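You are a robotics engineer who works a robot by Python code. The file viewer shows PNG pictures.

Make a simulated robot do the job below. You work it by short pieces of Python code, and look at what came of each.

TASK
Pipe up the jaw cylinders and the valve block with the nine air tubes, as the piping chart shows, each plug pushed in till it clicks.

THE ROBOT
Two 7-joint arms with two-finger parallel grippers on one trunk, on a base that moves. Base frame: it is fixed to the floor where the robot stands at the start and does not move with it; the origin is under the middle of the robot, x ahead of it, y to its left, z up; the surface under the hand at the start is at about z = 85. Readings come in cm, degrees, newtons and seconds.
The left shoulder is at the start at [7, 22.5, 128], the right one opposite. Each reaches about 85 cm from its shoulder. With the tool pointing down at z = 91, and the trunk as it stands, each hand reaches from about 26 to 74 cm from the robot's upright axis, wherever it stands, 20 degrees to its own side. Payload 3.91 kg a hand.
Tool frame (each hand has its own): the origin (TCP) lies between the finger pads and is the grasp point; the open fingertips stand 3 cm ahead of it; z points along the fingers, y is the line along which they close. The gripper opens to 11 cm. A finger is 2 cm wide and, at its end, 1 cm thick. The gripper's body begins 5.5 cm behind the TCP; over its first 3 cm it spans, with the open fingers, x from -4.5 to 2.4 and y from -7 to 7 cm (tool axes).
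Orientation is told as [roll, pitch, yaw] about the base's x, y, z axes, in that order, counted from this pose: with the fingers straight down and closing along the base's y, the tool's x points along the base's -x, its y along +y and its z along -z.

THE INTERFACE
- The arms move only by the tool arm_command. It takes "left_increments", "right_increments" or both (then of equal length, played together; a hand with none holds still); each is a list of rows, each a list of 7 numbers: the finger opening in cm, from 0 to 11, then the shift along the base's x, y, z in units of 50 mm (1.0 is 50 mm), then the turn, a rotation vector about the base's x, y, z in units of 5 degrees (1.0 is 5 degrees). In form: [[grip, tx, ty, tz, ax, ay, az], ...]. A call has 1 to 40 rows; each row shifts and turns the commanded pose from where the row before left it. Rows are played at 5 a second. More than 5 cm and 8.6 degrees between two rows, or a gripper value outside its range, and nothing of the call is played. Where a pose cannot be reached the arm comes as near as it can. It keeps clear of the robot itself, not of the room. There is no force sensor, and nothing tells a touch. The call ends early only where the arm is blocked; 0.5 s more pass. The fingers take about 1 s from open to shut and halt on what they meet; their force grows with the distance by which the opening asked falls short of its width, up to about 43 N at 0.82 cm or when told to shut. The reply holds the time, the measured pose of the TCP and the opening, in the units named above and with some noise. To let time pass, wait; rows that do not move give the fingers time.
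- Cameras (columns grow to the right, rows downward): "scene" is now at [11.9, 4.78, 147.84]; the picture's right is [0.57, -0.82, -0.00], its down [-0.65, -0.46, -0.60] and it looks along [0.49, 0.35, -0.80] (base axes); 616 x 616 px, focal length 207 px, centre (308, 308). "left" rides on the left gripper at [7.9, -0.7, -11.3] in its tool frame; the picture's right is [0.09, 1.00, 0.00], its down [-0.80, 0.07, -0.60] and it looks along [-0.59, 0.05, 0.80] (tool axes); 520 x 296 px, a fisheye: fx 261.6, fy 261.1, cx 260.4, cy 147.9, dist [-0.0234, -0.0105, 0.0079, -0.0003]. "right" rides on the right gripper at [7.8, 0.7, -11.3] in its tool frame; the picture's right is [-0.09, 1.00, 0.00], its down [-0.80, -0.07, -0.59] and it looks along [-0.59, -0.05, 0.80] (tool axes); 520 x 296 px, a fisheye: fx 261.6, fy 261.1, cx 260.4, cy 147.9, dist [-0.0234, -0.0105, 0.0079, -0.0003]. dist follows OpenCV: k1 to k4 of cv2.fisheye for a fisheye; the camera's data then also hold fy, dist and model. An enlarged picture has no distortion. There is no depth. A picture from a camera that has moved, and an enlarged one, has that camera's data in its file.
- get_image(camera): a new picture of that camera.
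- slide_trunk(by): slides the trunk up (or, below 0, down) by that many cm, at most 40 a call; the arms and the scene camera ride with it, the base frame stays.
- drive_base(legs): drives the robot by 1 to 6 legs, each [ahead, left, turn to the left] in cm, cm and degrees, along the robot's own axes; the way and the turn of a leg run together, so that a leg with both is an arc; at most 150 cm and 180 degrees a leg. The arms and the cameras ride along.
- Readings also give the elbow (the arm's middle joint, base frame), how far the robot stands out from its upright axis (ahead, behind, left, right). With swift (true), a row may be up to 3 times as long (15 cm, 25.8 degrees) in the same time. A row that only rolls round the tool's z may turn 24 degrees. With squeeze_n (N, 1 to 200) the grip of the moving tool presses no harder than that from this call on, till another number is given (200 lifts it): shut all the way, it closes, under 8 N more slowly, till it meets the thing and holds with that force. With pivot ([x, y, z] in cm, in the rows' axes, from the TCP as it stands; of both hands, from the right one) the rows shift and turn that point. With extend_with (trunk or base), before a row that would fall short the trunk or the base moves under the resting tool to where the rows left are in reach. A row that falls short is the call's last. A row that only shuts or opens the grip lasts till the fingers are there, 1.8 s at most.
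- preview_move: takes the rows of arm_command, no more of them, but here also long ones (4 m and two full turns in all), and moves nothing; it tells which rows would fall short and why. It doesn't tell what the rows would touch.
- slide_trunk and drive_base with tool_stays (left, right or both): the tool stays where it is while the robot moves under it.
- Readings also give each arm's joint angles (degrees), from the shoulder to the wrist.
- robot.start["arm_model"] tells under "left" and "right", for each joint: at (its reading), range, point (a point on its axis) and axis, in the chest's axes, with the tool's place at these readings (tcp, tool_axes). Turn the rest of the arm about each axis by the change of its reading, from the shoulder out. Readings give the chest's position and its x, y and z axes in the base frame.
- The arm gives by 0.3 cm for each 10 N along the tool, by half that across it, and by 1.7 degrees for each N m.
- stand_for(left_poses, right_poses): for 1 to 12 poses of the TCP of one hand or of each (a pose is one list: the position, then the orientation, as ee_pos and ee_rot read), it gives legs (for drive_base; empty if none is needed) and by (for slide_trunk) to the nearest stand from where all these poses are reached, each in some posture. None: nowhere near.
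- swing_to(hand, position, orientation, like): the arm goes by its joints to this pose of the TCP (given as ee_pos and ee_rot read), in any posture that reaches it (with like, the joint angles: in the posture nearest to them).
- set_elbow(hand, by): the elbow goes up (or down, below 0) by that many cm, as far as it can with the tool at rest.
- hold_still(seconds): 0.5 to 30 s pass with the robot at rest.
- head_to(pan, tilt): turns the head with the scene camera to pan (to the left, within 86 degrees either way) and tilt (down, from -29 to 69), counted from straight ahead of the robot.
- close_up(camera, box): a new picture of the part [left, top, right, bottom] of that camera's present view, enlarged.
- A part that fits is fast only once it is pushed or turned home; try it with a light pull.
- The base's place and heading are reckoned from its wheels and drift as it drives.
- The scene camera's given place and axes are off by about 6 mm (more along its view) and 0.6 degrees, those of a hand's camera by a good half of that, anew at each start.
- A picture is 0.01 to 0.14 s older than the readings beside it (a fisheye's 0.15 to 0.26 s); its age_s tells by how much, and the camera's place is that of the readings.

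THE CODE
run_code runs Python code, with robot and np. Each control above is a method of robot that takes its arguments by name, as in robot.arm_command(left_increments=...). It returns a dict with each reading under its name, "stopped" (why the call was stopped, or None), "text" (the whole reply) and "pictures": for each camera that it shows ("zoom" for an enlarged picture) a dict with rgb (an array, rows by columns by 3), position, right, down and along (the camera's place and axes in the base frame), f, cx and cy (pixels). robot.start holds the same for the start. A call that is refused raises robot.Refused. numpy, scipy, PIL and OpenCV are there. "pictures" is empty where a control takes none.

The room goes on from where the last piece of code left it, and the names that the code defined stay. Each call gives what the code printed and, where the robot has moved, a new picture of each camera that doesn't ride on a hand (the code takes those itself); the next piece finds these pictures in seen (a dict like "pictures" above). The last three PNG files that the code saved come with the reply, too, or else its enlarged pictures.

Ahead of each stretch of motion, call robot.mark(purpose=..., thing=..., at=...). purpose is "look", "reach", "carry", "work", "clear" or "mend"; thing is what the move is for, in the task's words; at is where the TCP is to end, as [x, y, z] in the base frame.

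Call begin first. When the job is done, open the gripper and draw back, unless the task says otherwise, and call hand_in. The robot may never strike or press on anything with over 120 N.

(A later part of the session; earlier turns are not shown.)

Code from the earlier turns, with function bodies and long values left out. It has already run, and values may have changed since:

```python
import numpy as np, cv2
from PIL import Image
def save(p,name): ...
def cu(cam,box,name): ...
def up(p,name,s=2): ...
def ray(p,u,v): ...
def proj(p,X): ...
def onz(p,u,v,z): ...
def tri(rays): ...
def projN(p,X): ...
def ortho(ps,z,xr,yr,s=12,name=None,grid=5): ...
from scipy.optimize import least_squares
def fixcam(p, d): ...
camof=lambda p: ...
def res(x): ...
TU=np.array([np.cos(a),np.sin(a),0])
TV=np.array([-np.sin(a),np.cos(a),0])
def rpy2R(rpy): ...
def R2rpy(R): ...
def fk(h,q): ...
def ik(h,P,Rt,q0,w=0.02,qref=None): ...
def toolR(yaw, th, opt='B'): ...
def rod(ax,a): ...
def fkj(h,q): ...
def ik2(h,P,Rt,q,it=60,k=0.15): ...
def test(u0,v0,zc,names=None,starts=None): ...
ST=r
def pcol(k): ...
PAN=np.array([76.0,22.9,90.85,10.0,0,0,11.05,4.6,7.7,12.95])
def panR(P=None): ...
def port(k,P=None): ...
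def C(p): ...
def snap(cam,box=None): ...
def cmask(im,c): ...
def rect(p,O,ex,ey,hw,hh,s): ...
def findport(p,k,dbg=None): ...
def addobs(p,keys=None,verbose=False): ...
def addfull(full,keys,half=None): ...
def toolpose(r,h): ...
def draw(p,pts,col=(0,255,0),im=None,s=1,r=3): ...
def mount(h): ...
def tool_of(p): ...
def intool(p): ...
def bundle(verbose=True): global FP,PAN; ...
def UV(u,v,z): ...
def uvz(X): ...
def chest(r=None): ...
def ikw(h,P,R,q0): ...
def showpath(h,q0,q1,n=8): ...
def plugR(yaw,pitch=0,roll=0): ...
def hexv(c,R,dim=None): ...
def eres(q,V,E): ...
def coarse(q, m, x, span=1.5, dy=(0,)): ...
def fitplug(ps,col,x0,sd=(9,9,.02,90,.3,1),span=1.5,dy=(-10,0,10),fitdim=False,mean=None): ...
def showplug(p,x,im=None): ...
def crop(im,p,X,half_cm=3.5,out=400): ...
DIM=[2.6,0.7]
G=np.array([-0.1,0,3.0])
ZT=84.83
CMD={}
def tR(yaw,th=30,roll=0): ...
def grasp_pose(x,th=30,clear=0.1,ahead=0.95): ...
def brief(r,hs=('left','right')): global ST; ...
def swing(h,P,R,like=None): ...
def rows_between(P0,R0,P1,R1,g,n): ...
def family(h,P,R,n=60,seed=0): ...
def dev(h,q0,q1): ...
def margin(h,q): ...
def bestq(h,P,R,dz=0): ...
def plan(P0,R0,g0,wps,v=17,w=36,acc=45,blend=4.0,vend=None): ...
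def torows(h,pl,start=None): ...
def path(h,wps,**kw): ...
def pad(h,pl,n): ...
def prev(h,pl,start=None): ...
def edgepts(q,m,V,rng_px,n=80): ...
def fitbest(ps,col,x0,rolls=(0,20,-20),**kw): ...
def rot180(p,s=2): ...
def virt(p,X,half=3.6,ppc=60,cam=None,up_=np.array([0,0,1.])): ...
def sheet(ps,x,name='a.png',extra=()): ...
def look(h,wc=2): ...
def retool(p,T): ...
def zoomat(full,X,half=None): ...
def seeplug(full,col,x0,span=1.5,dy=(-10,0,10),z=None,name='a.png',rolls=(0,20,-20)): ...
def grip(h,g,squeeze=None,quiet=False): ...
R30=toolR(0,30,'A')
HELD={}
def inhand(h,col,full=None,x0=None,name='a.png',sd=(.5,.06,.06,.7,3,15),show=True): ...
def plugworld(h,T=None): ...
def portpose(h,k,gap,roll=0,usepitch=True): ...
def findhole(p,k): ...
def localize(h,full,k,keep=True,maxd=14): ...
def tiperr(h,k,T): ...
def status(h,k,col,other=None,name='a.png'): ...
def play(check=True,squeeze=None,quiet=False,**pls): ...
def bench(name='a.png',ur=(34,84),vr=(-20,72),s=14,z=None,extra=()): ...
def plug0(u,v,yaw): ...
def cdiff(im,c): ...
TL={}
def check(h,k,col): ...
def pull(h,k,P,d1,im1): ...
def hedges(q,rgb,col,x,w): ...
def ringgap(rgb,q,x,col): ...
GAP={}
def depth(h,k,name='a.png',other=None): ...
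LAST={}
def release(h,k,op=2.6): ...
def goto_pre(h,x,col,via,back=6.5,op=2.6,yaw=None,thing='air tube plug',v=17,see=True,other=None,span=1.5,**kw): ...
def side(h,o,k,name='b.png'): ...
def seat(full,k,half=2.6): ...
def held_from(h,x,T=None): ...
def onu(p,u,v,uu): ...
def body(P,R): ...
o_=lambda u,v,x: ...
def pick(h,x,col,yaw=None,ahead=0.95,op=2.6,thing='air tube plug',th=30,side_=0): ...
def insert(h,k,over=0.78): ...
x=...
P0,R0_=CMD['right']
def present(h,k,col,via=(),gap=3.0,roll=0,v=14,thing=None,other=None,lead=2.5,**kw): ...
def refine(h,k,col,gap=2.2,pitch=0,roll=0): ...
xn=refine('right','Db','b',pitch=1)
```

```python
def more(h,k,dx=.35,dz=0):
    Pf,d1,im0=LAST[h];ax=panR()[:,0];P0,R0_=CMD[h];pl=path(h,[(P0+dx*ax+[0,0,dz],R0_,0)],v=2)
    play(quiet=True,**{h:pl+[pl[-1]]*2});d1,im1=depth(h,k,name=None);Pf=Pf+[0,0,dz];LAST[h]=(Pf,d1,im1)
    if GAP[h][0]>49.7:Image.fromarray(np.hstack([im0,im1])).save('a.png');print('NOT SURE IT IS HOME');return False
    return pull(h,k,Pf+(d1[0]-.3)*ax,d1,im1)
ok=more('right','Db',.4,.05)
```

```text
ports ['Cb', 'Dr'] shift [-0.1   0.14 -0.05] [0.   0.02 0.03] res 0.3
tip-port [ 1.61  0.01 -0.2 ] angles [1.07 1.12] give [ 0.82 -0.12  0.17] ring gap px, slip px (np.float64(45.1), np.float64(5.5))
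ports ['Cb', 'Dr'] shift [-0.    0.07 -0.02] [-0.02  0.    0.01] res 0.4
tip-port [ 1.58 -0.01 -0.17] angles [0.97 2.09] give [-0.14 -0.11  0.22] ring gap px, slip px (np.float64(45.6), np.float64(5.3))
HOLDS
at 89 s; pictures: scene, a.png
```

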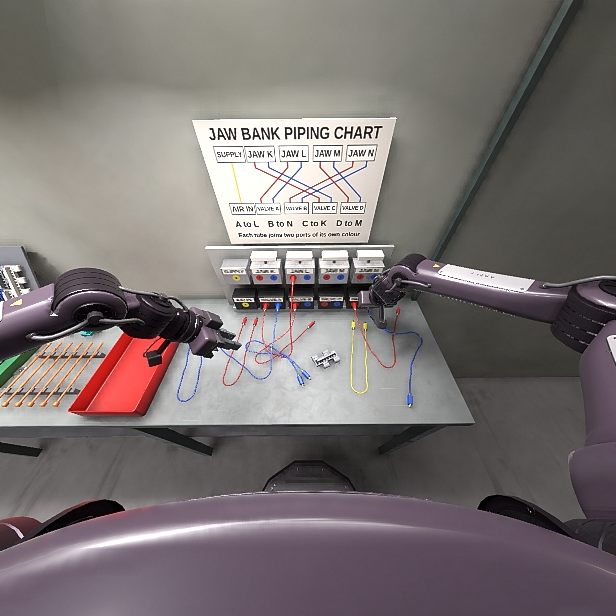

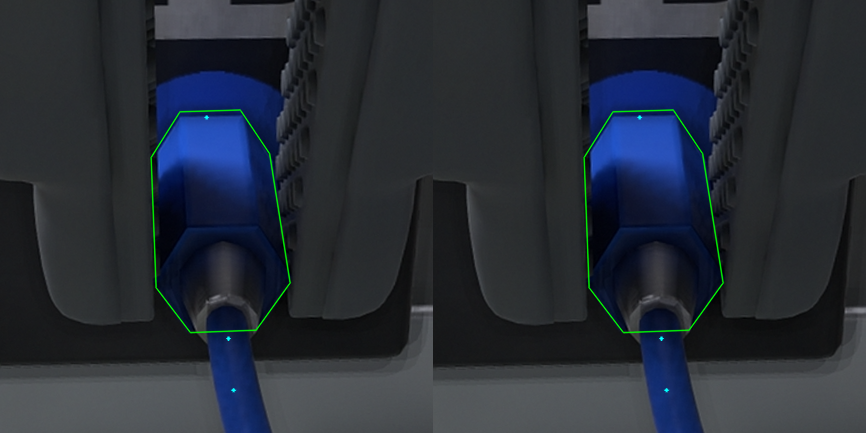

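```python
def rob(r):return np.sign(r)*np.sqrt(np.log1p(r*r))
def inhand(h,col,full=None,x0=None,name='a.png',sd=(.5,.06,.025,.7,.7,15),show=True):
    full=full or look(h);t,R=full['tool'];mu=np.array(x0[:6],float);sd=np.array(sd)
    z=zoomat(full,t+R@R30.T@mu[:3],50);z=retool(dict(z),(np.zeros(3),R30));q=virt(z,mu[:3],2.4,90);best=None
    for dx in(0,-.3,.3):
        x=mu.copy();x[0]+=dx
        for w in(.25,.18,.12,.08):
            E=hedges(q,q['rgb'],col,x,w);V=hexv(x[:3],plugR(*x[3:]))
            rt=[e for e in E if e[0]<6 and (V[e[0]]+V[e[1]])[2]/2-x[2]>.4];E=[e for e in E if not any(e is a for a in rt)]
            s=least_squares(lambda x:np.r_[rob(eres(q,hexv(x[:3],plugR(*x[3:])),E)/.025)*.6,(x-mu)/sd],x,x_scale=[1,1,1,30,30,30]);x=s.x
        good=(np.abs(s.fun[:len(E)])<.65).sum()
        if best is None or good>best[0]:best=(good,x,len(E),E)
    x=best[1];HELD[h]=x;print('in hand',(x[:3]-R30@G).round(2),x[3:6].round(1),best[0],'of',best[2])
    if show:
        im=showplug(q,x);uv=projN(q,hexv(x[:3],plugR(*x[3:]))[:6]);cv2.polylines(im,[(uv*16).astype(np.int32)],True,(0,255,0),1,cv2.LINE_AA,4)
        Image.fromarray(np.hstack([cv2.resize(im,(592,592)),rot180(full)])).save(name)
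    return x
def fitplug(ps,col,x0,sd=(9,9,.02,90,.3,1),span=1.5,dy=(-10,0,10),fitdim=False,mean=None):
    qs=[C(p) if 'cam' in p and not p.get('fixed') else p for p in ps];ms=[cdiff(p['rgb'],col) for p in ps];x0=np.array(x0,float);sd=np.array(sd,float)
    x=coarse(qs[0],ms[0],x0,span,dy) if span else x0.copy();Vf=lambda x:hexv(x[:3],plugR(*x[3:6]))
    for w in(.4,.3,.2,.14,.12):
        Es=[edgepts(q,m,Vf(x),max(3.5,w*q['f']/np.linalg.norm(x[:3]-q['position']))) for q,m in zip(qs,ms)]
        s=least_squares(lambda x:np.concatenate([rob(eres(q,Vf(x),E)/.03)*.6 for q,E in zip(qs,Es)]+[(x-x0)/sd]),x,x_scale=[1,1,1,30,30,30]);x=s.x
    n=[len(E) for E in Es];er=np.concatenate([eres(q,Vf(x),E) for q,E in zip(qs,Es)])
    return np.r_[x,DIM],n,round(float(np.median(np.abs(er))),3) if sum(n) else None
def seeplug(full,col,x0,span=1.5,dy=(-10,0,10),z=None,name='a.png',rolls=(0,20,-20)):
    x0=np.array(x0[:6],float);x0[2]=z or ZT+0.61;x0[4]=0;v_=virt(zoomat(full,x0[:3],52 if full['cam']=='scene' else 60),x0[:3],half=3.6+max(0,span-1.5))
    x,n,e=fitbest([v_],col,x0,rolls=rolls,sd=(9,9,.01,90,.5,40),span=span,dy=dy);print('plug',uvz(x[:3]),x[3:6],n,e)
    if name:sheet([v_],x,name,[rot180(full)] if full['cam']!='scene' else [])
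    return x
HOME=1.08
def carve(fs,col,ur,vr,hr,step=.25,half=None):
    g=np.stack(np.meshgrid(np.arange(*ur,step),np.arange(*vr,step),ZT+np.arange(*hr,step),indexing='ij'),-1).reshape(-1,3)
    X=g[:,:1]*TU+g[:,1:2]*TV+g[:,2:]*[0,0,1];ok=np.ones(len(X),bool);zs=[]
    for f in fs:
        uv=projN(C(f),X);h_,w_=f['rgb'].shape[:2];lo=np.clip(uv.min(0),0,[w_,h_]);hi=np.clip(uv.max(0),0,[w_,h_])
        z=snap(f['cam'],[*lo,*hi]);z=retool(z,f['tool']) if 'tool' in f else z;zs.append(z)
        m=cv2.dilate((cdiff(z['rgb'],col)>.25).astype(np.uint8),np.ones((3,3)));uv=projN(C(z),X).round().astype(int);n=m.shape[0]
        ins=(uv>=0).all(1)&(uv<n).all(1);ok&=ins;ok[ins]&=m[uv[ins,1],uv[ins,0]]>0
    return g[ok],zs
S=snap('scene');Lf=look('left')
pts,zs=carve([S,Lf],'r',(54,73),(26,31),(2,21))
for h_ in np.arange(2,21,1.5):
    m=np.abs(pts[:,2]-ZT-h_-.75)<.75
    if m.any():print(h_+.75,pts[m].mean(0),pts[m].std(0))
x=seeplug(S,'r',plug0(70.5,21.4,-30),name='b.png')
Image.fromarray(np.hstack([zs[0]['rgb'],cv2.resize(zs[1]['rgb'][::-1,::-1],(616,616))])).save('a.png')
```

```text
2.75 [62.06 28.6  87.58] [2.87 0.5  0.36]
4.25 [62.86 28.54 89.11] [2.55 1.18 0.33]
5.75 [63.52 28.89 90.56] [3.03 0.69 0.39]
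7.25 [62.85 28.97 91.88] [1.1  0.69 0.3 ]
8.75 [61.71 29.15 93.67] [1.07 0.87 0.29]
10.25 [64.39 27.78 95.12] [0.97 0.52 0.36]
11.75 [63.11 27.61 96.54] [4.58 0.7  0.34]
13.25 [62.82 27.24 98.1 ] [5.45 0.78 0.37]
14.75 [64.51 27.14 99.58] [4.24 0.6  0.34]
16.25 [ 65.26  28.02 100.69] [4.35 0.84 0.2 ]
plug [70.22 21.45 85.44] [-30.27   0.02   2.97] [66] 0.004
at 89 s; pictures: b.png, a.png
```

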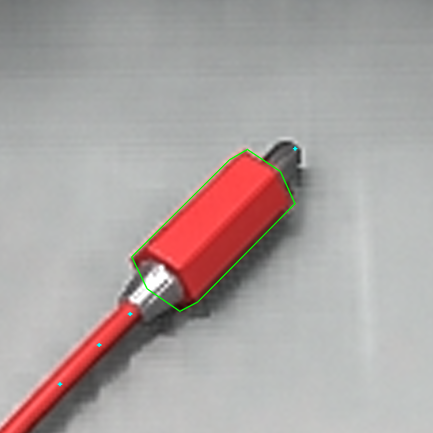

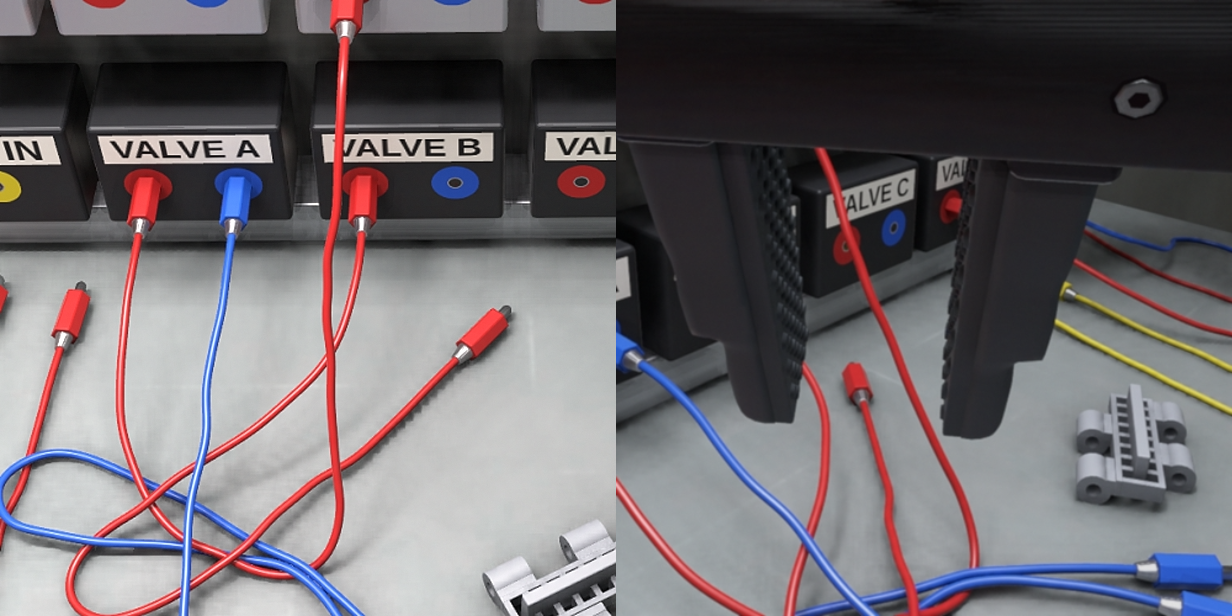

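```python
def onv(p,u,v,vv):
    o,d=ray(p,u,v);return o+d*(vv-o@TV)/(d@TV)
zl=C(zs[1]);br=[uvz(port('Lr'))-[3.4,0,0],np.array([69.8,27.6,103.2])]
for (a,b),vv in zip([(822,150),(860,265),(900,360),(940,455),(970,520),(972,570)],[28,28.2,28.4,28.4,28.3,28.8]):br.append(uvz(onv(zl,519-(a-616)*520/616,519-b*520/616,vv)))
br=np.array(br);print(br-[0,0,ZT])
def dense(P,n=6):return np.vstack([np.linspace(a,b,n,endpoint=False) for a,b in zip(P,P[1:])])
def W_(g):return g[:,:1]*TU+g[:,1:2]*TV+g[:,2:]*[0,0,1]
def boxd(p,lo,hi):
    q=np.maximum(lo-p,p-hi);return np.linalg.norm(np.maximum(q,0),axis=1)+np.minimum(q.max(1),0)
def segd(p,a,b):
    a,b=np.array(a,float),np.array(b,float);t=np.clip((p-a)@(b-a)/((b-a)@(b-a)),0,1);return np.linalg.norm(p-a-t[:,None]*(b-a),axis=1)
def handd(h,P,R,X,op=2.6):
    p=(X-P)@R;m=mount(h)[0]
    d={'body':boxd(p,np.array([-2.7,-5.5,-11]),np.array([2.6,5.5,-5.5])),'box':boxd(p,np.array([-4.5,-2.2,-10]),np.array([0,2.2,-5.5])),
       'wrist':np.hypot(np.maximum(np.hypot(p[:,0],p[:,1])-4.2,0),np.maximum(p[:,2]+11,0))+np.minimum(np.maximum(np.hypot(p[:,0],p[:,1])-4.2,p[:,2]+11),0),
       'cam':segd(p,m+[.6,0,-.9],m+[.7,0,-1])-2.0,'arm':segd(p,[4,0,-14.5],m+[0,0,-1.5])-.8,
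       'fing':np.minimum(boxd(p,np.array([-1,op/2,-5.5]),np.array([1,op/2+1.5,3])),boxd(p,np.array([-1,-op/2-1.5,-5.5]),np.array([1,-op/2,3])))}
    return {k:round(float(v.min()),1) for k,v in d.items()}
LrB=W_(dense(br));x_r2=x
for yw in(-30,-20,-14):
    for th in(30,20,12):
        xx=x_r2.copy();xx[3]=yw;P,R=grasp_pose(xx,th=th);print(yw,th,handd('right',P,R,LrB),'front',body(P,R)[:,0].max().round(1),bestq('right',P,R)[0].round(0))
```

```text
[[72.22 27.35 19.13]
 [69.8  27.6  18.37]
 [66.94 28.   15.87]
 [64.51 28.2  11.55]
 [62.02 28.4   8.13]
 [59.68 28.4   4.58]
 [58.01 28.3   2.12]
 [57.37 28.8   0.21]]
-30 30 {'body': -0.2, 'box': 1.8, 'wrist': -1.6, 'cam': 2.5, 'arm': 3.6, 'fing': 5.1} front 72.3 6.0
-30 20 {'body': 0.8, 'box': 3.4, 'wrist': -1.1, 'cam': 2.0, 'arm': 2.7, 'fing': 5.9} front 73.5 13.0
-30 12 {'body': 2.2, 'box': 4.9, 'wrist': -0.1, 'cam': 1.4, 'arm': 2.1, 'fing': 6.8} front 74.5 11.0
-20 30 {'body': -0.4, 'box': 1.7, 'wrist': -0.7, 'cam': 2.6, 'arm': 4.1, 'fing': 4.9} front 71.3 19.0
-20 20 {'body': 0.4, 'box': 3.2, 'wrist': -0.2, 'cam': 2.5, 'arm': 3.9, 'fing': 5.6} front 72.7 14.0
-20 12 {'body': 1.7, 'box': 4.6, 'wrist': 0.5, 'cam': 2.2, 'arm': 3.3, 'fing': 6.4} front 73.8 15.0
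-14 30 {'body': -0.6, 'box': 2.1, 'wrist': -0.1, 'cam': 3.2, 'arm': 4.6, 'fing': 4.6} front 70.7 23.0
-14 20 {'body': 0.2, 'box': 3.3, 'wrist': 0.4, 'cam': 3.1, 'arm': 4.5, 'fing': 5.4} front 72.3 14.0
-14 12 {'body': 1.4, 'box': 4.6, 'wrist': 0.9, 'cam': 2.9, 'arm': 4.1, 'fing': 6.2} front 73.5 14.0
at 89 s; pictures: none, as the robot has not moved
```

```python
S=snap('scene')
xa=seeplug(S,'b',plug0(48.7,25.1,-149),span=.8,name='a.png');xb=seeplug(S,'b',plug0(50.5,23.3,-131),span=.8,name='b.png')
X=xa[:3];vs=[virt(zoomat(Lf,X,40),X,4.5,50),virt(zoomat(S,X,20),X,4.5,50)]
for x_ in(xa,xb):
    x,n,e=fitbest(vs,'b',x_,sd=(2,2,1,30,10,40),span=0);print(uvz(x[:3]),x[3:6],n,e)
sheet(vs,xa,'a.png')
for yw in(xa[3],xa[3]+8):
    xx=xa.copy();xx[3]=yw;P,R=grasp_pose(xx);print(yw,handd('left',P,R,LrB),handd('left',P-6*R[:,2],R,LrB),bestq('left',P,R))
```

```text
plug [48.84 25.29 85.44] [-147.72   -0.01    4.36] [70] 0.004
plug [50.67 23.61 85.44] [-128.09   -0.02    2.7 ] [69] 0.003
[48.72 25.26 85.67] [-147.24   -2.3    -1.66] [65, 69] 0.011
[50.53 23.58 85.69] [-127.63   -1.46    1.06] [60, 70] 0.01
-147.71895693042825 {'body': 5.0, 'box': 7.6, 'wrist': 3.9, 'cam': 1.3, 'arm': 2.6, 'fing': 6.5} {'body': 5.2, 'box': 7.8, 'wrist': 4.5, 'cam': 2.8, 'arm': 4.0, 'fing': 6.5} (np.float64(22.107421669704735), array([  90.78,   11.18, -124.89,   78.  ,  -54.97,   37.45,    1.72]))
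-139.71895693042825 {'body': 4.8, 'box': 7.4, 'wrist': 4.3, 'cam': 3.2, 'arm': 4.5, 'fing': 6.3} {'body': 4.6, 'box': 7.7, 'wrist': 5.3, 'cam': 5.1, 'arm': 6.4, 'fing': 6.3} (np.float64(25.058246475732133), array([  89.38,   15.96, -121.94,   81.39,  -53.64,   33.61,    8.65]))
at 89 s; pictures: b.png, a.png
```

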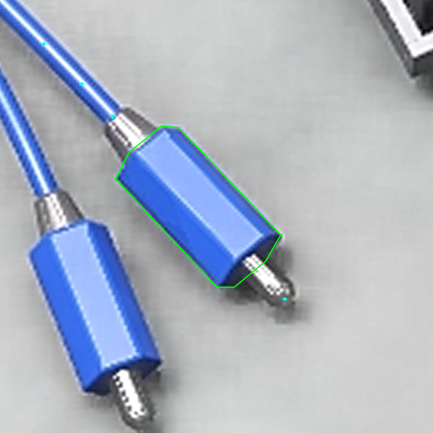

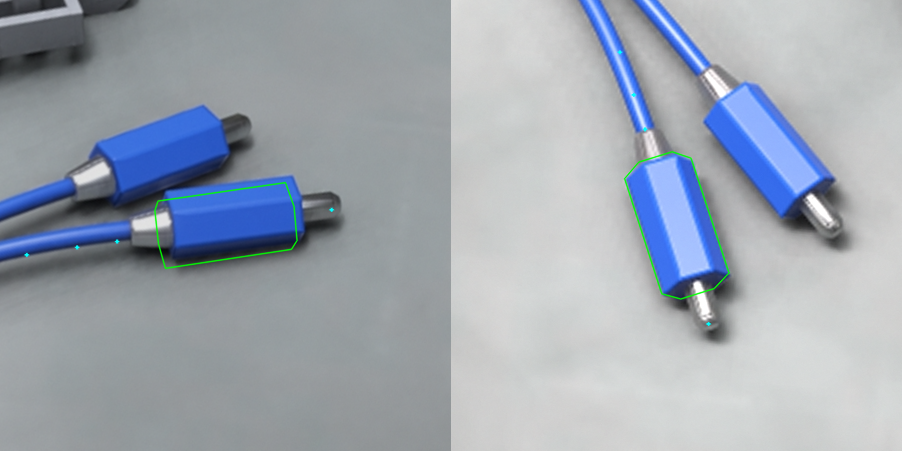

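```python
w=release('right','Db')
wr=path('right',[w,(UV(63,8,99),tR(0,27),2.6)],v=13)
x=goto_pre('left',xa,'b',[(UV(52,36,102),tR(-95),2.0)],yaw=-142,op=2.0,back=6,thing='woven blue air tube',other=dict(right=wr),w=40,span=.8)
Rf=look('right');Tr,_=localize('right',Rf,'Cb',keep=False,maxd=40);retool(Rf,Tr)
def seatcheck(f,ks,name='b.png'):
    ims=[]
    for k in ks:
        v_=seat(f,k);im=cv2.convertScaleAbs(v_['rgb'],alpha=1.4)
        for P in hexv(port(k)-1.3*panR()[:,0],plugR(PAN[3])):a=proj(v_,P);cv2.circle(im,(int(a[0]*16),int(a[1]*16)),24,(0,255,0),-1,cv2.LINE_AA,4)
        cv2.putText(im,k,(5,20),0,.7,(0,255,0),2);ims.append(im)
    Image.fromarray(np.hstack(ims)).save(name)
seatcheck(Rf,['Dr','Db'])
```

```text
t 93.5 stopped None chest z 128.0
  left [52.72 27.49 93.26] [0.0, -30.0, -142.0] open 2.03 err [-0.16  0.05  0.04] [-0.  0.  0.] q [  94   18 -117   80  -64   38    2] elb [ 45.  54. 129.]
  right [62.6   7.94 99.1 ] [0.2, -27.2, 0.2] open 2.64 err [-0.4  -0.06  0.1 ] [ 0.2 -0.2  0.3] q [  94   38 -103  105  -72  -27  165] elb [ 40. -16. 129.]
plug [48.51 25.09 85.44] [-147.72    0.13    3.25] [66] 0.011
ports ['Ar', 'Ab', 'Br', 'Bb', 'Cr', 'Cb', 'Dr', 'Lr', 'Lb'] shift [-0.08 -0.15  0.02] [-0.06 -0.02  0.04] res 0.7
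at 94 s; pictures: scene, a.png, b.png
```

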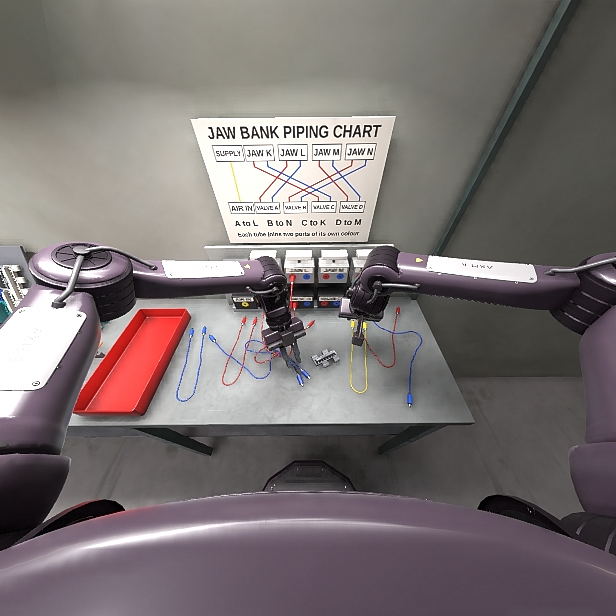

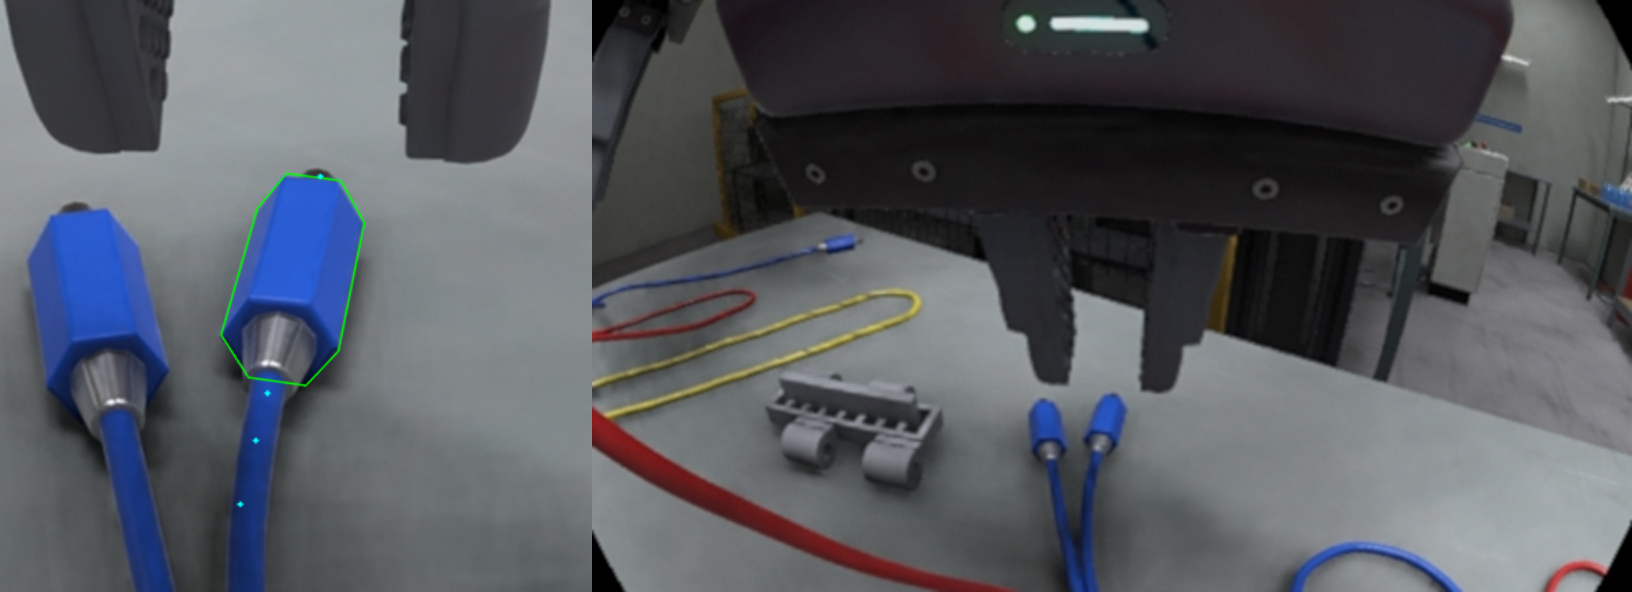

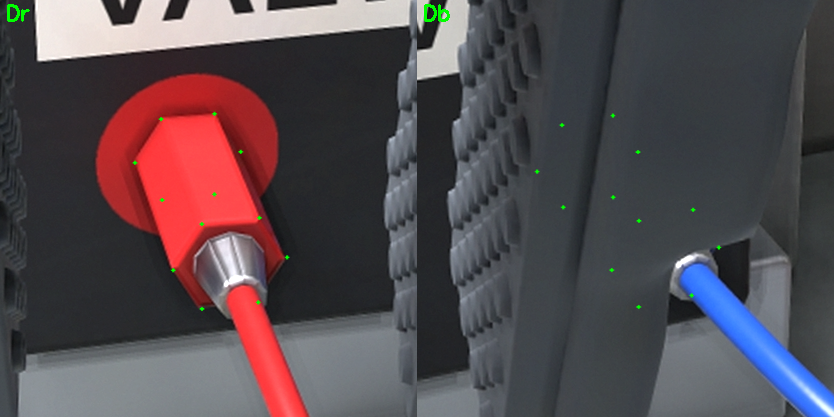

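```python
x[:3]=UV(48.62,25.16,85.44)
xh=pick('left',x,'b',yaw=-143,op=1.95,side_=-.12,thing='woven blue air tube')
P0,R0_=CMD['left'];Ph=UV(44,28.5,96)
robot.mark(purpose='carry',thing='woven blue air tube',at=Ph.tolist())
r=play(left=path('left',[(P0+[0,0,3]-1*TU,tR(-138),0),(Ph,tR(-85),0)],v=14,w=36))
S=bench('b.png')
```

```text
at grasp [0.57 0.49 1.11] [  88.   17. -117.   80.  -60.   32.    2.]
plug [48.58 25.19 85.44] [-147.6     0.23    2.  ] [66] 0.006
before closing [ 0.75  0.17 -1.14] [-5.04  0.38  0.99]
Traceback (most recent call last):
  File "code66", line 3, in <module>
    xh=pick('left',x,'b',yaw=-143,op=1.95,side_=-.12,thing='woven blue air tube')
  File "code55", line 9, in pick
    if np.abs(x0[:3]-R30@G).max()>.75:raise RuntimeError('plug not where expected')
                                      ^^^^^^^^^^^^^^^^^^^^^^^^^^^^^^^^^^^^^^^^^^^^^
RuntimeError: plug not where expected
at 95 s; pictures: scene, 623_zoom.png
```

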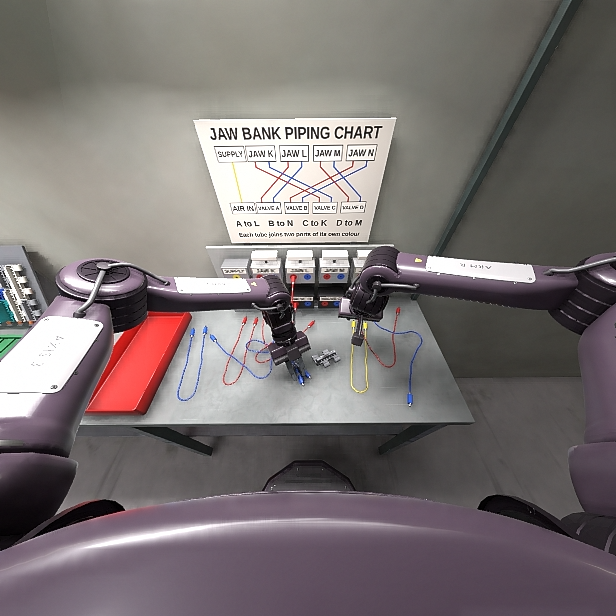

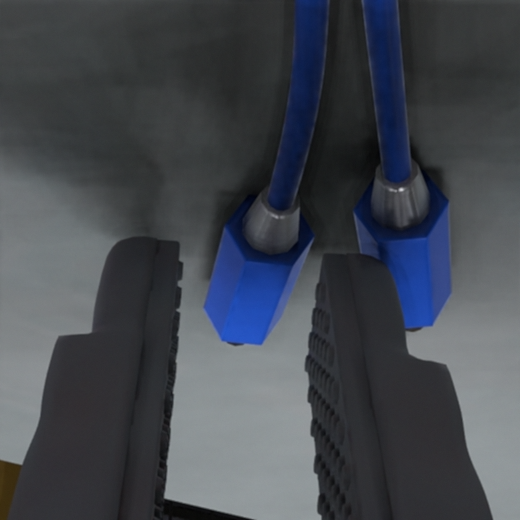

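```python
xx=x.copy();xx[3]=-146;Pg,R=grasp_pose(xx);d=np.array([np.cos(np.radians(-146)),np.sin(np.radians(-146)),0]);P0,R0_=CMD['left']
robot.mark(purpose='mend',thing='woven blue air tube',at=Pg.tolist())
pl=path('left',[(P0+[0,0,1.7]+.2*d,R,1.95),(Pg+2.0*d+[0,0,1.6]-.1*R[:,1],R,1.95),(Pg+2.0*d+[0,0,.1]-.1*R[:,1],R,1.95),(Pg+[0,0,.1]+.8*d,R,2.7),(Pg,R,2.7)],v=4,blend=.4)
r=play(left=pl)
Lf=look('left',wc=0);xs=seeplug(Lf,'b',x,span=.7,dy=(0,));x0=held_from('left',xs,Lf['tool']);print(x0[:3]-R30@G,x0[3:])
```

```text
t 97.0 stopped None chest z 128.04
  left [49.79 25.74 88.08] [-0.1, -30.6, -146.0] open 2.63 err [-0.28 -0.07  0.05] [-0.3  0.5 -0.1] q [  87   14 -118   78  -61   34    0] elb [ 45.  51. 126.]
plug [48.63 24.69 85.44] [-146.68    0.26    0.89] [67] 0.007
[-0.12  0.44 -0.09] [-0.75 -0.45  0.92]
at 97 s; pictures: scene, a.png
```

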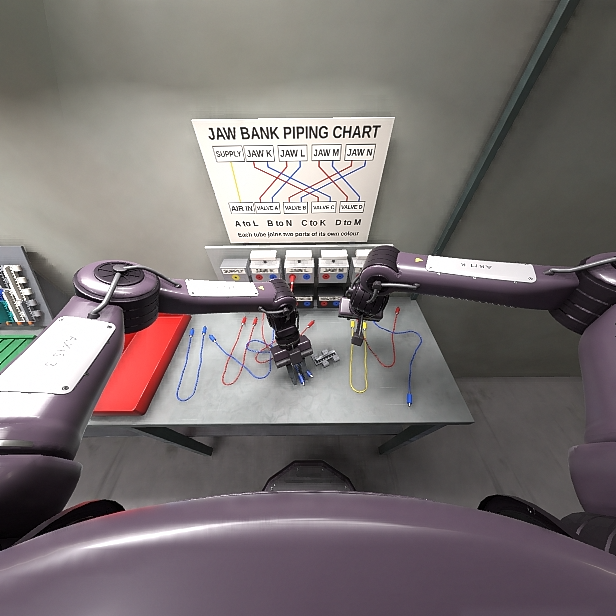

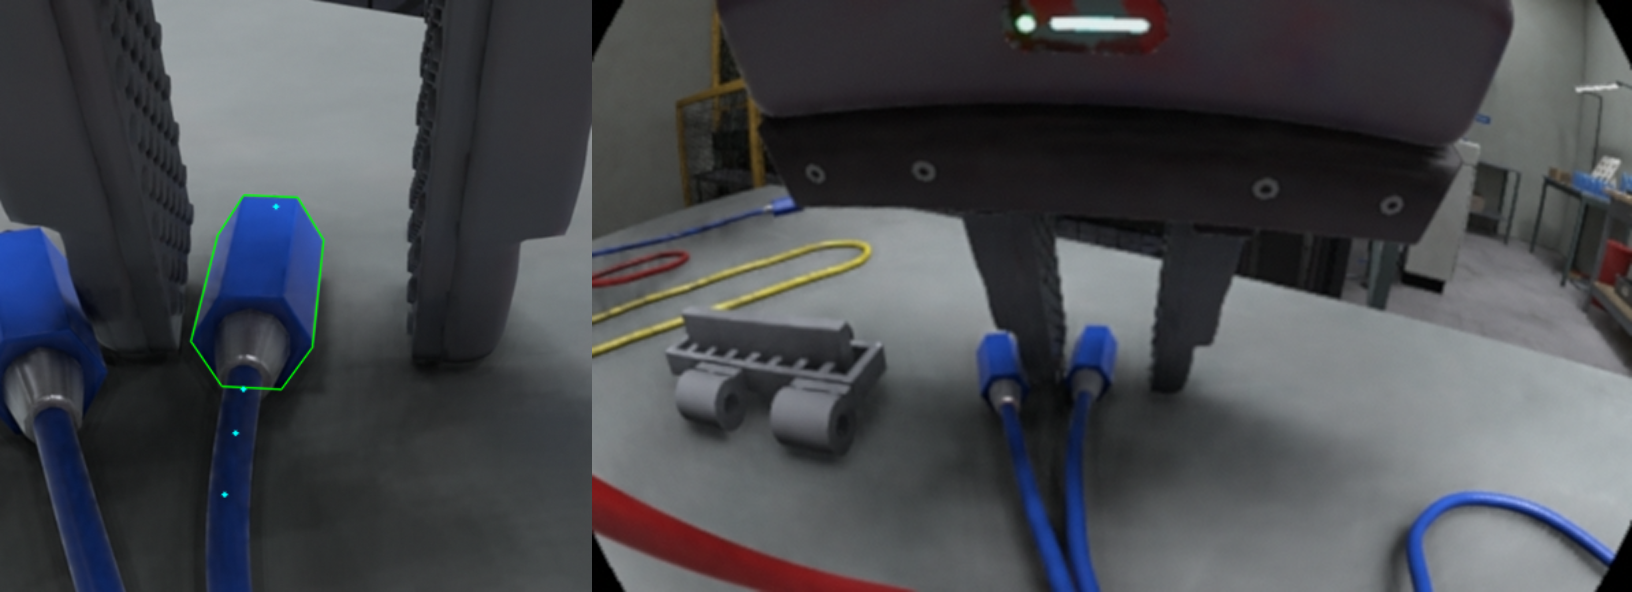

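```python
robot.mark(purpose='reach',thing='woven blue air tube',at=CMD['left'][0].tolist())
r=grip('left',0);x0[1]=0;x0[3]=0;xh=inhand('left','b',x0=x0,name='c.png')
P0,R0_=CMD['left'];Ph=UV(44,28.5,96)
robot.mark(purpose='carry',thing='woven blue air tube',at=Ph.tolist())
r=play(left=path('left',[(P0+[0,0,3]-.7*TU,tR(-140),0),(Ph,tR(-85),0)],v=14,w=36))
S=bench('b.png');xn=inhand('left','b',x0=xh,name='a.png');HELD['left']=xh
```

```text
t 98.1 stopped None chest z 128.0
  left [50.21 25.66 88.07] [0.0, -30.2, -146.0] open 1.21 err [ 0.14 -0.14  0.04] [-0.1  0.2 -0. ] q [  87   14 -118   78  -62   33    0] elb [ 45.  51. 126.]
in hand [ 0.12  0.   -0.09] [ 0.1 -0.1  2. ] 39 of 41
t 100.9 stopped None chest z 128.05
  left [43.91 28.65 96.03] [-0.1, -30.0, -84.7] open 1.21 err [-0.09  0.15  0.03] [-0.   0.1  0.2] q [  83   52 -102  125  -51   -1   64] elb [ 36.  68. 125.]
in hand [ 0.11  0.   -0.1 ] [-0.1  0.1  1.4] 39 of 40
at 101 s; pictures: scene, c.png, b.png, a.png
```

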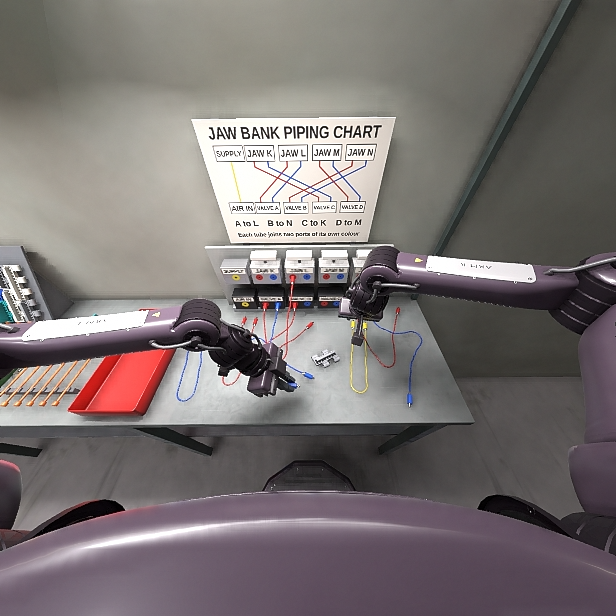

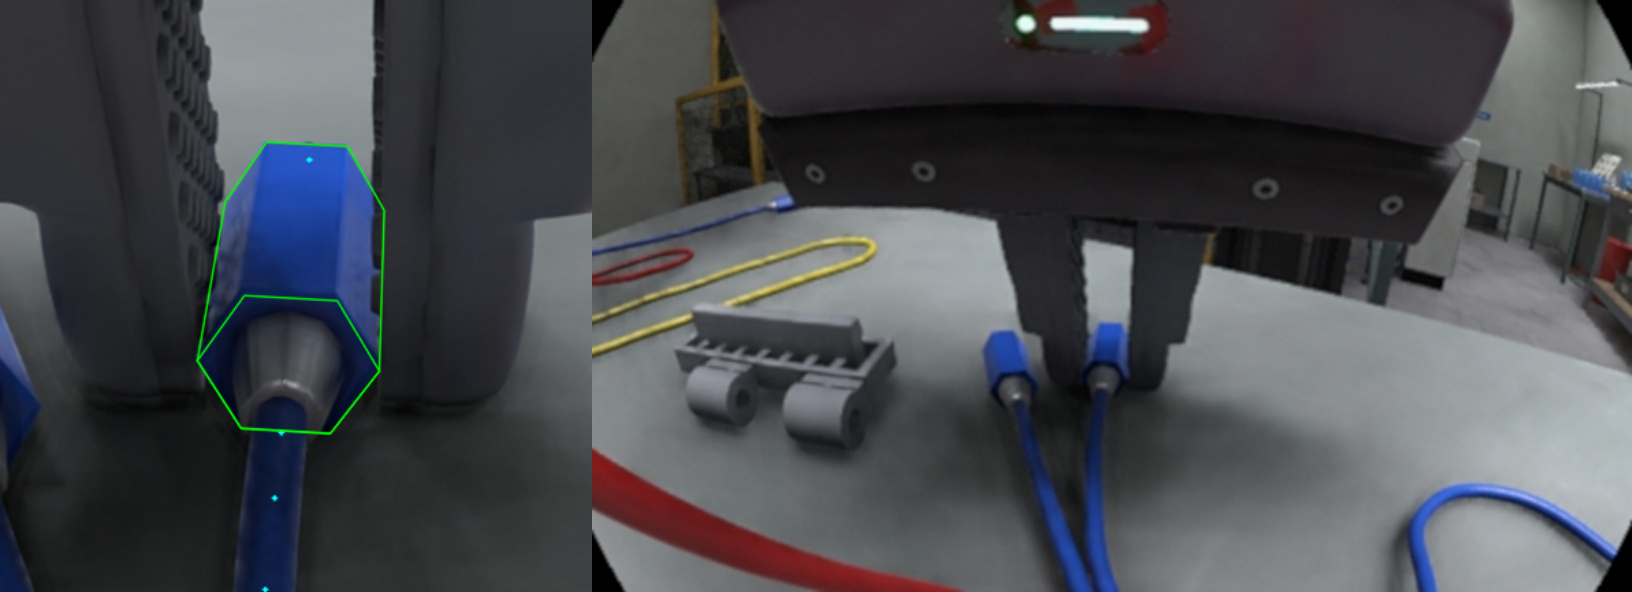

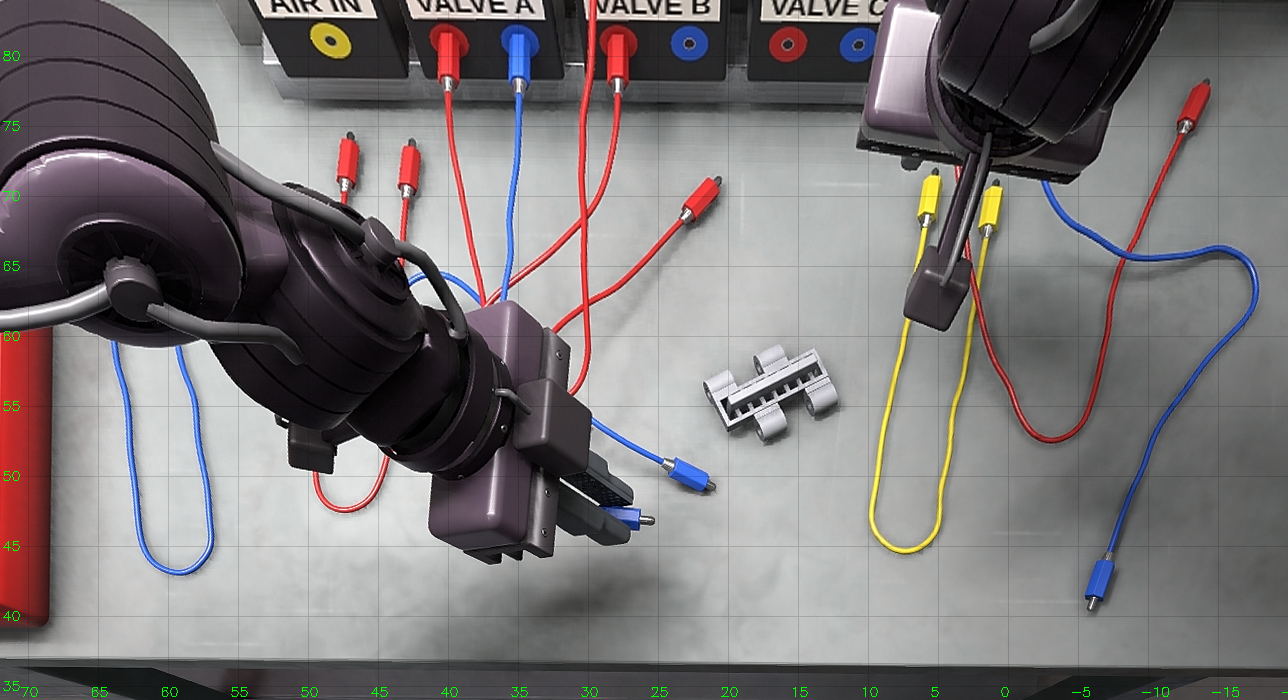

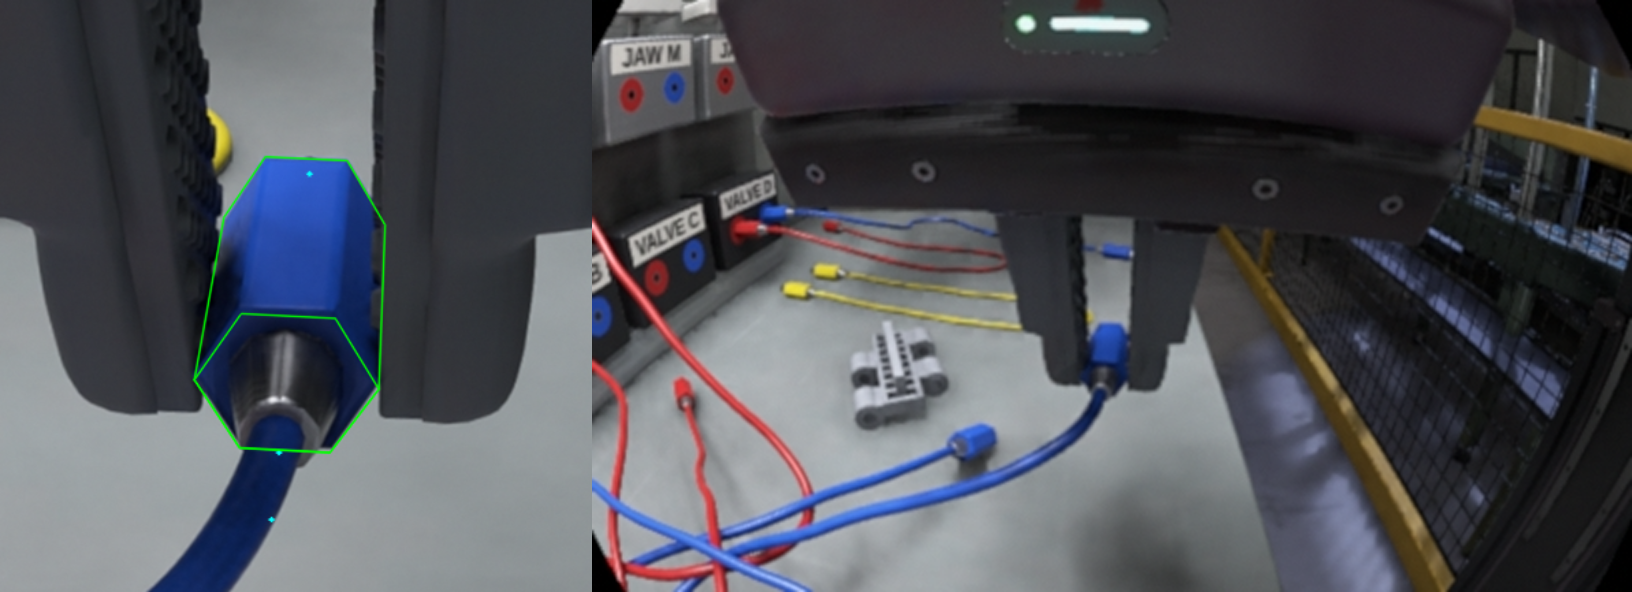

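```python
x=seeplug(S,'r',plug0(69.8,21.9,-33),name=None)
xx=x.copy();xx[3]=x[3]+11;Pg,R=grasp_pose(xx,th=25);pre=Pg-4.5*R[:,2]-3.5*TV
print(handd('right',Pg,R,LrB),handd('right',pre,R,LrB),body(Pg,R)[:,0].max())
robot.mark(purpose='reach',thing='second red air tube, free plug',at=Pg.tolist())
r=play(right=path('right',[(pre-3*TV+[0,0,1.5],R,2.8),(pre,R,2.8)],v=13))
Rf=look('right');x=seeplug(Rf,'r',x)
```

```text
plug [69.64 21.96 85.44] [-32.26  -0.02 -11.25] [66] 0.004
{'body': -0.4, 'box': 1.7, 'wrist': -0.8, 'cam': 3.1, 'arm': 4.5, 'fing': 4.6} {'body': 0.5, 'box': 4.4, 'wrist': 3.0, 'cam': 6.6, 'arm': 8.1, 'fing': 4.0} 71.5254556012428
Traceback (most recent call last):
  File "code69", line 6, in <module>
    r=play(right=path('right',[(pre-3*TV+[0,0,1.5],R,2.8),(pre,R,2.8)],v=13))
  File "code34", line 7, in play
    with contextlib.redirect_stdout(b):r=_play(check=check,squeeze=squeeze,quiet=quiet,**pls)
                                         ~~~~~^^^^^^^^^^^^^^^^^^^^^^^^^^^^^^^^^^^^^^^^^^^^^^^
  File "code24", line 36, in play
    if 'every row is in reach' not in t:raise RuntimeError(t)
                                        ^^^^^^^^^^^^^^^^^^^^^
RuntimeError: right hand would fall short: row 4, 5 (row 4: joint 5, 7 at its end (1 is at the shoulder); short by 2.5 cm and 5.0 degrees; another posture of the arm reaches the last pose; with extend_with the robot looks for a place from which the rows are in reach)
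at 101 s; pictures: scene, 642_zoom.png
```

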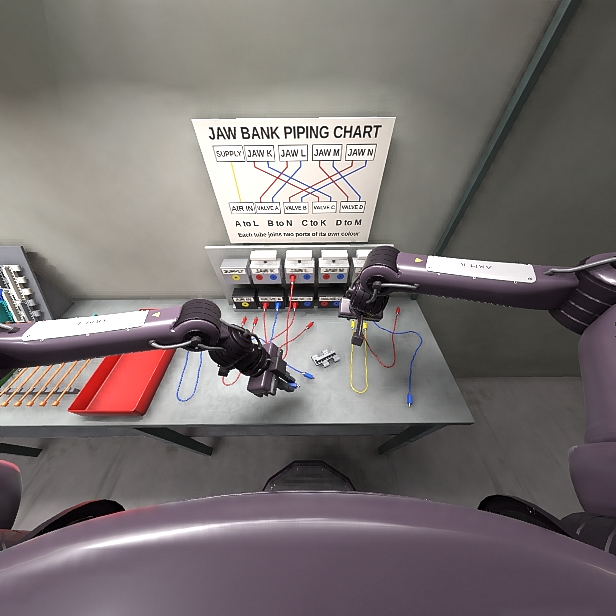

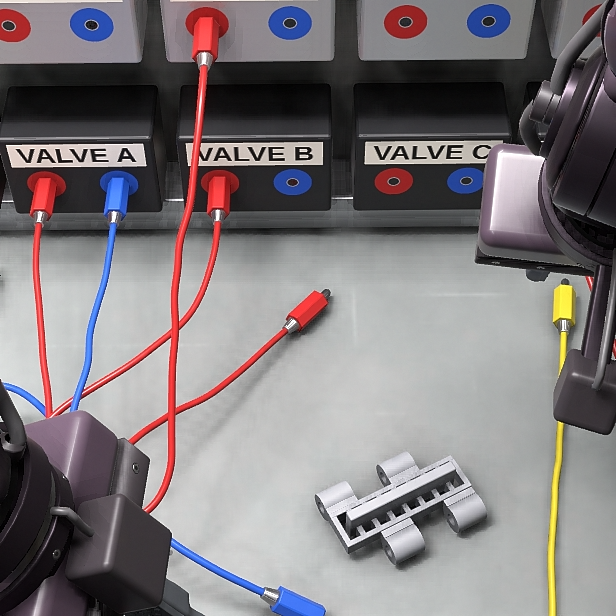

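```python
def fam2(h,P,R,n=50):
    for q in family(h,P,R,n):print('  ',q.round(0),'elbow z',round(fkj(h,q)[2][3][2]+ST['chest position'][2]))
print('now');fam2('right',*CMD['right'])
print('pre');fam2('right',pre,R)
print('grasp');fam2('right',Pg,R)
```

```text
now
   [ 14.   6. -15. 109. -15. -97.  39.] elbow z 100
   [ 21.  15. -34. 107.  42. -98.   2.] elbow z 101
   [  30.   19.  -46.  103.   72. -103.  -17.] elbow z 104
   [ 74.  38. -79. 101. -84. -37. 157.] elbow z 122
   [  93.   37. -102.  103.  -72.  -26.  163.] elbow z 129
   [ 109.   31. -124.  105.  -59.  -17.  171.] elbow z 136
pre
   [ 34.   1. -39.  78. -23. -94.  88.] elbow z 104
   [ 34.   1. -49.  77.  27. -94.  49.] elbow z 104
   [ 36.  -1. -53.  73.  49. -94.  30.] elbow z 105
   [ 38.  -1. -33.  71. -56. -94. 117.] elbow z 105
   [ 39. -11. -49.  61.  84. -87.  -6.] elbow z 106
   [ 43.  -3. -34.  64. -77. -91. 138.] elbow z 108
   [  89.    1. -112.   66.  -73.  -17. -172.] elbow z 127
   [  97.   -4. -127.   69.  -64.   -4. -163.] elbow z 131
grasp
   [ 35.  -6. -48.  63.  29. -85.  47.] elbow z 105
   [ 35.  -9. -47.  60.  43. -83.  33.] elbow z 105
   [ 37.  -2. -45.  66.  -9. -87.  81.] elbow z 105
   [ 39.  -1. -44.  64. -26. -86.  97.] elbow z 106
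   [ 35. -23. -31.  49.  69. -66.  -0.] elbow z 107
   [ 44.  -1. -45.  59. -46. -83. 116.] elbow z 108
   [ 55.  -2. -58.  50. -68. -70. 144.] elbow z 112
   [ 69.  -3. -83.  47. -73. -45. 164.] elbow z 117
   [ 73.  -4. -93.  48. -73. -36. 170.] elbow z 119
   [  86.  -10. -123.   52.  -65.   -8. -172.] elbow z 125
   [  90.  -13. -132.   54.  -60.   -1. -166.] elbow z 127
at 101 s; pictures: none, as the robot has not moved
```

```python
for yw,th,yp,tp in((-21,30,-10,32),(-18,30,-8,34),(-15,30,-8,32),(-20,34,-12,36),(-22,36,-15,38)):
    xx=x.copy();xx[3]=yw;Pg,R=grasp_pose(xx,th=th);Rp_=tR(yp,tp);pre=Pg-3.8*R[:,2]-3.5*TV
    pl=path('right',[(pre-3*TV+[0,0,.5],tR(yp+4,tp),2.8),(pre,Rp_,2.8),(Pg-2.2*R[:,2],R,2.8),(Pg,R,2.8)],v=10)
    print(yw,th,prev('right',pl)[0][:150],handd('right',Pg,R,LrB))
```

```text
-21 30 every row is in reach {'body': -1.0, 'box': 1.0, 'wrist': -0.6, 'cam': 3.2, 'arm': 4.6, 'fing': 4.2}
-18 30 every row is in reach {'body': -1.1, 'box': 1.2, 'wrist': -0.4, 'cam': 3.4, 'arm': 4.8, 'fing': 4.1}
-15 30 every row is in reach {'body': -1.2, 'box': 1.5, 'wrist': -0.1, 'cam': 3.6, 'arm': 5.0, 'fing': 4.0}
-20 34 every row is in reach {'body': -1.3, 'box': 0.7, 'wrist': -0.3, 'cam': 3.3, 'arm': 4.8, 'fing': 4.0}
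-22 36 every row is in reach {'body': -1.3, 'box': 0.4, 'wrist': -0.2, 'cam': 3.2, 'arm': 4.7, 'fing': 3.9}
at 101 s; pictures: scene
```

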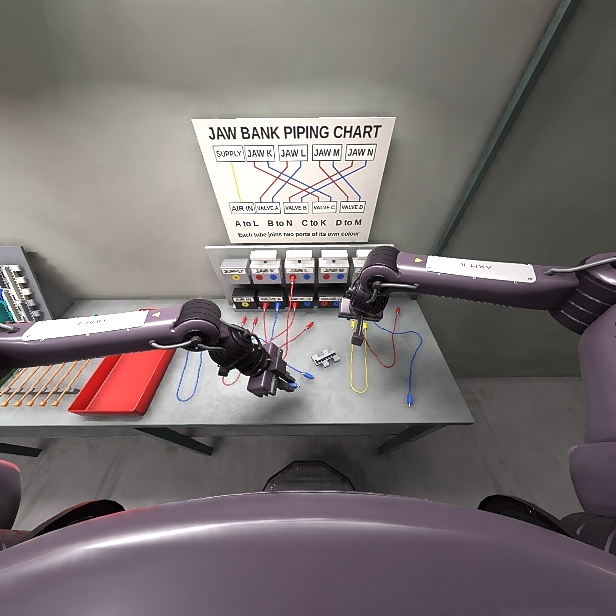

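```python
xx=x.copy();xx[3]=-21;Pg,R=grasp_pose(xx);pre=Pg-3.8*R[:,2]-3.5*TV
robot.mark(purpose='reach',thing='second red air tube, free plug',at=Pg.tolist())
r=play(right=path('right',[(pre-3*TV+[0,0,.5],tR(-6,32),2.8),(pre,tR(-10,32),2.8)],v=11))
Rf=look('right');x=seeplug(Rf,'r',x)
```

```text
t 104.0 stopped None chest z 127.85
  right [66.49 20.33 91.42] [-0.3, -32.0, -9.8] open 2.83 err [-0.16  0.07  0.1 ] [-0.3  0.   0. ] q [ 78   9 -97  74 -74 -41 173] elb [ 45.  -2. 121.]
plug [69.88 21.73 85.44] [-32.46   0.12  42.79] [67] 0.008
at 104 s; pictures: scene, a.png
```

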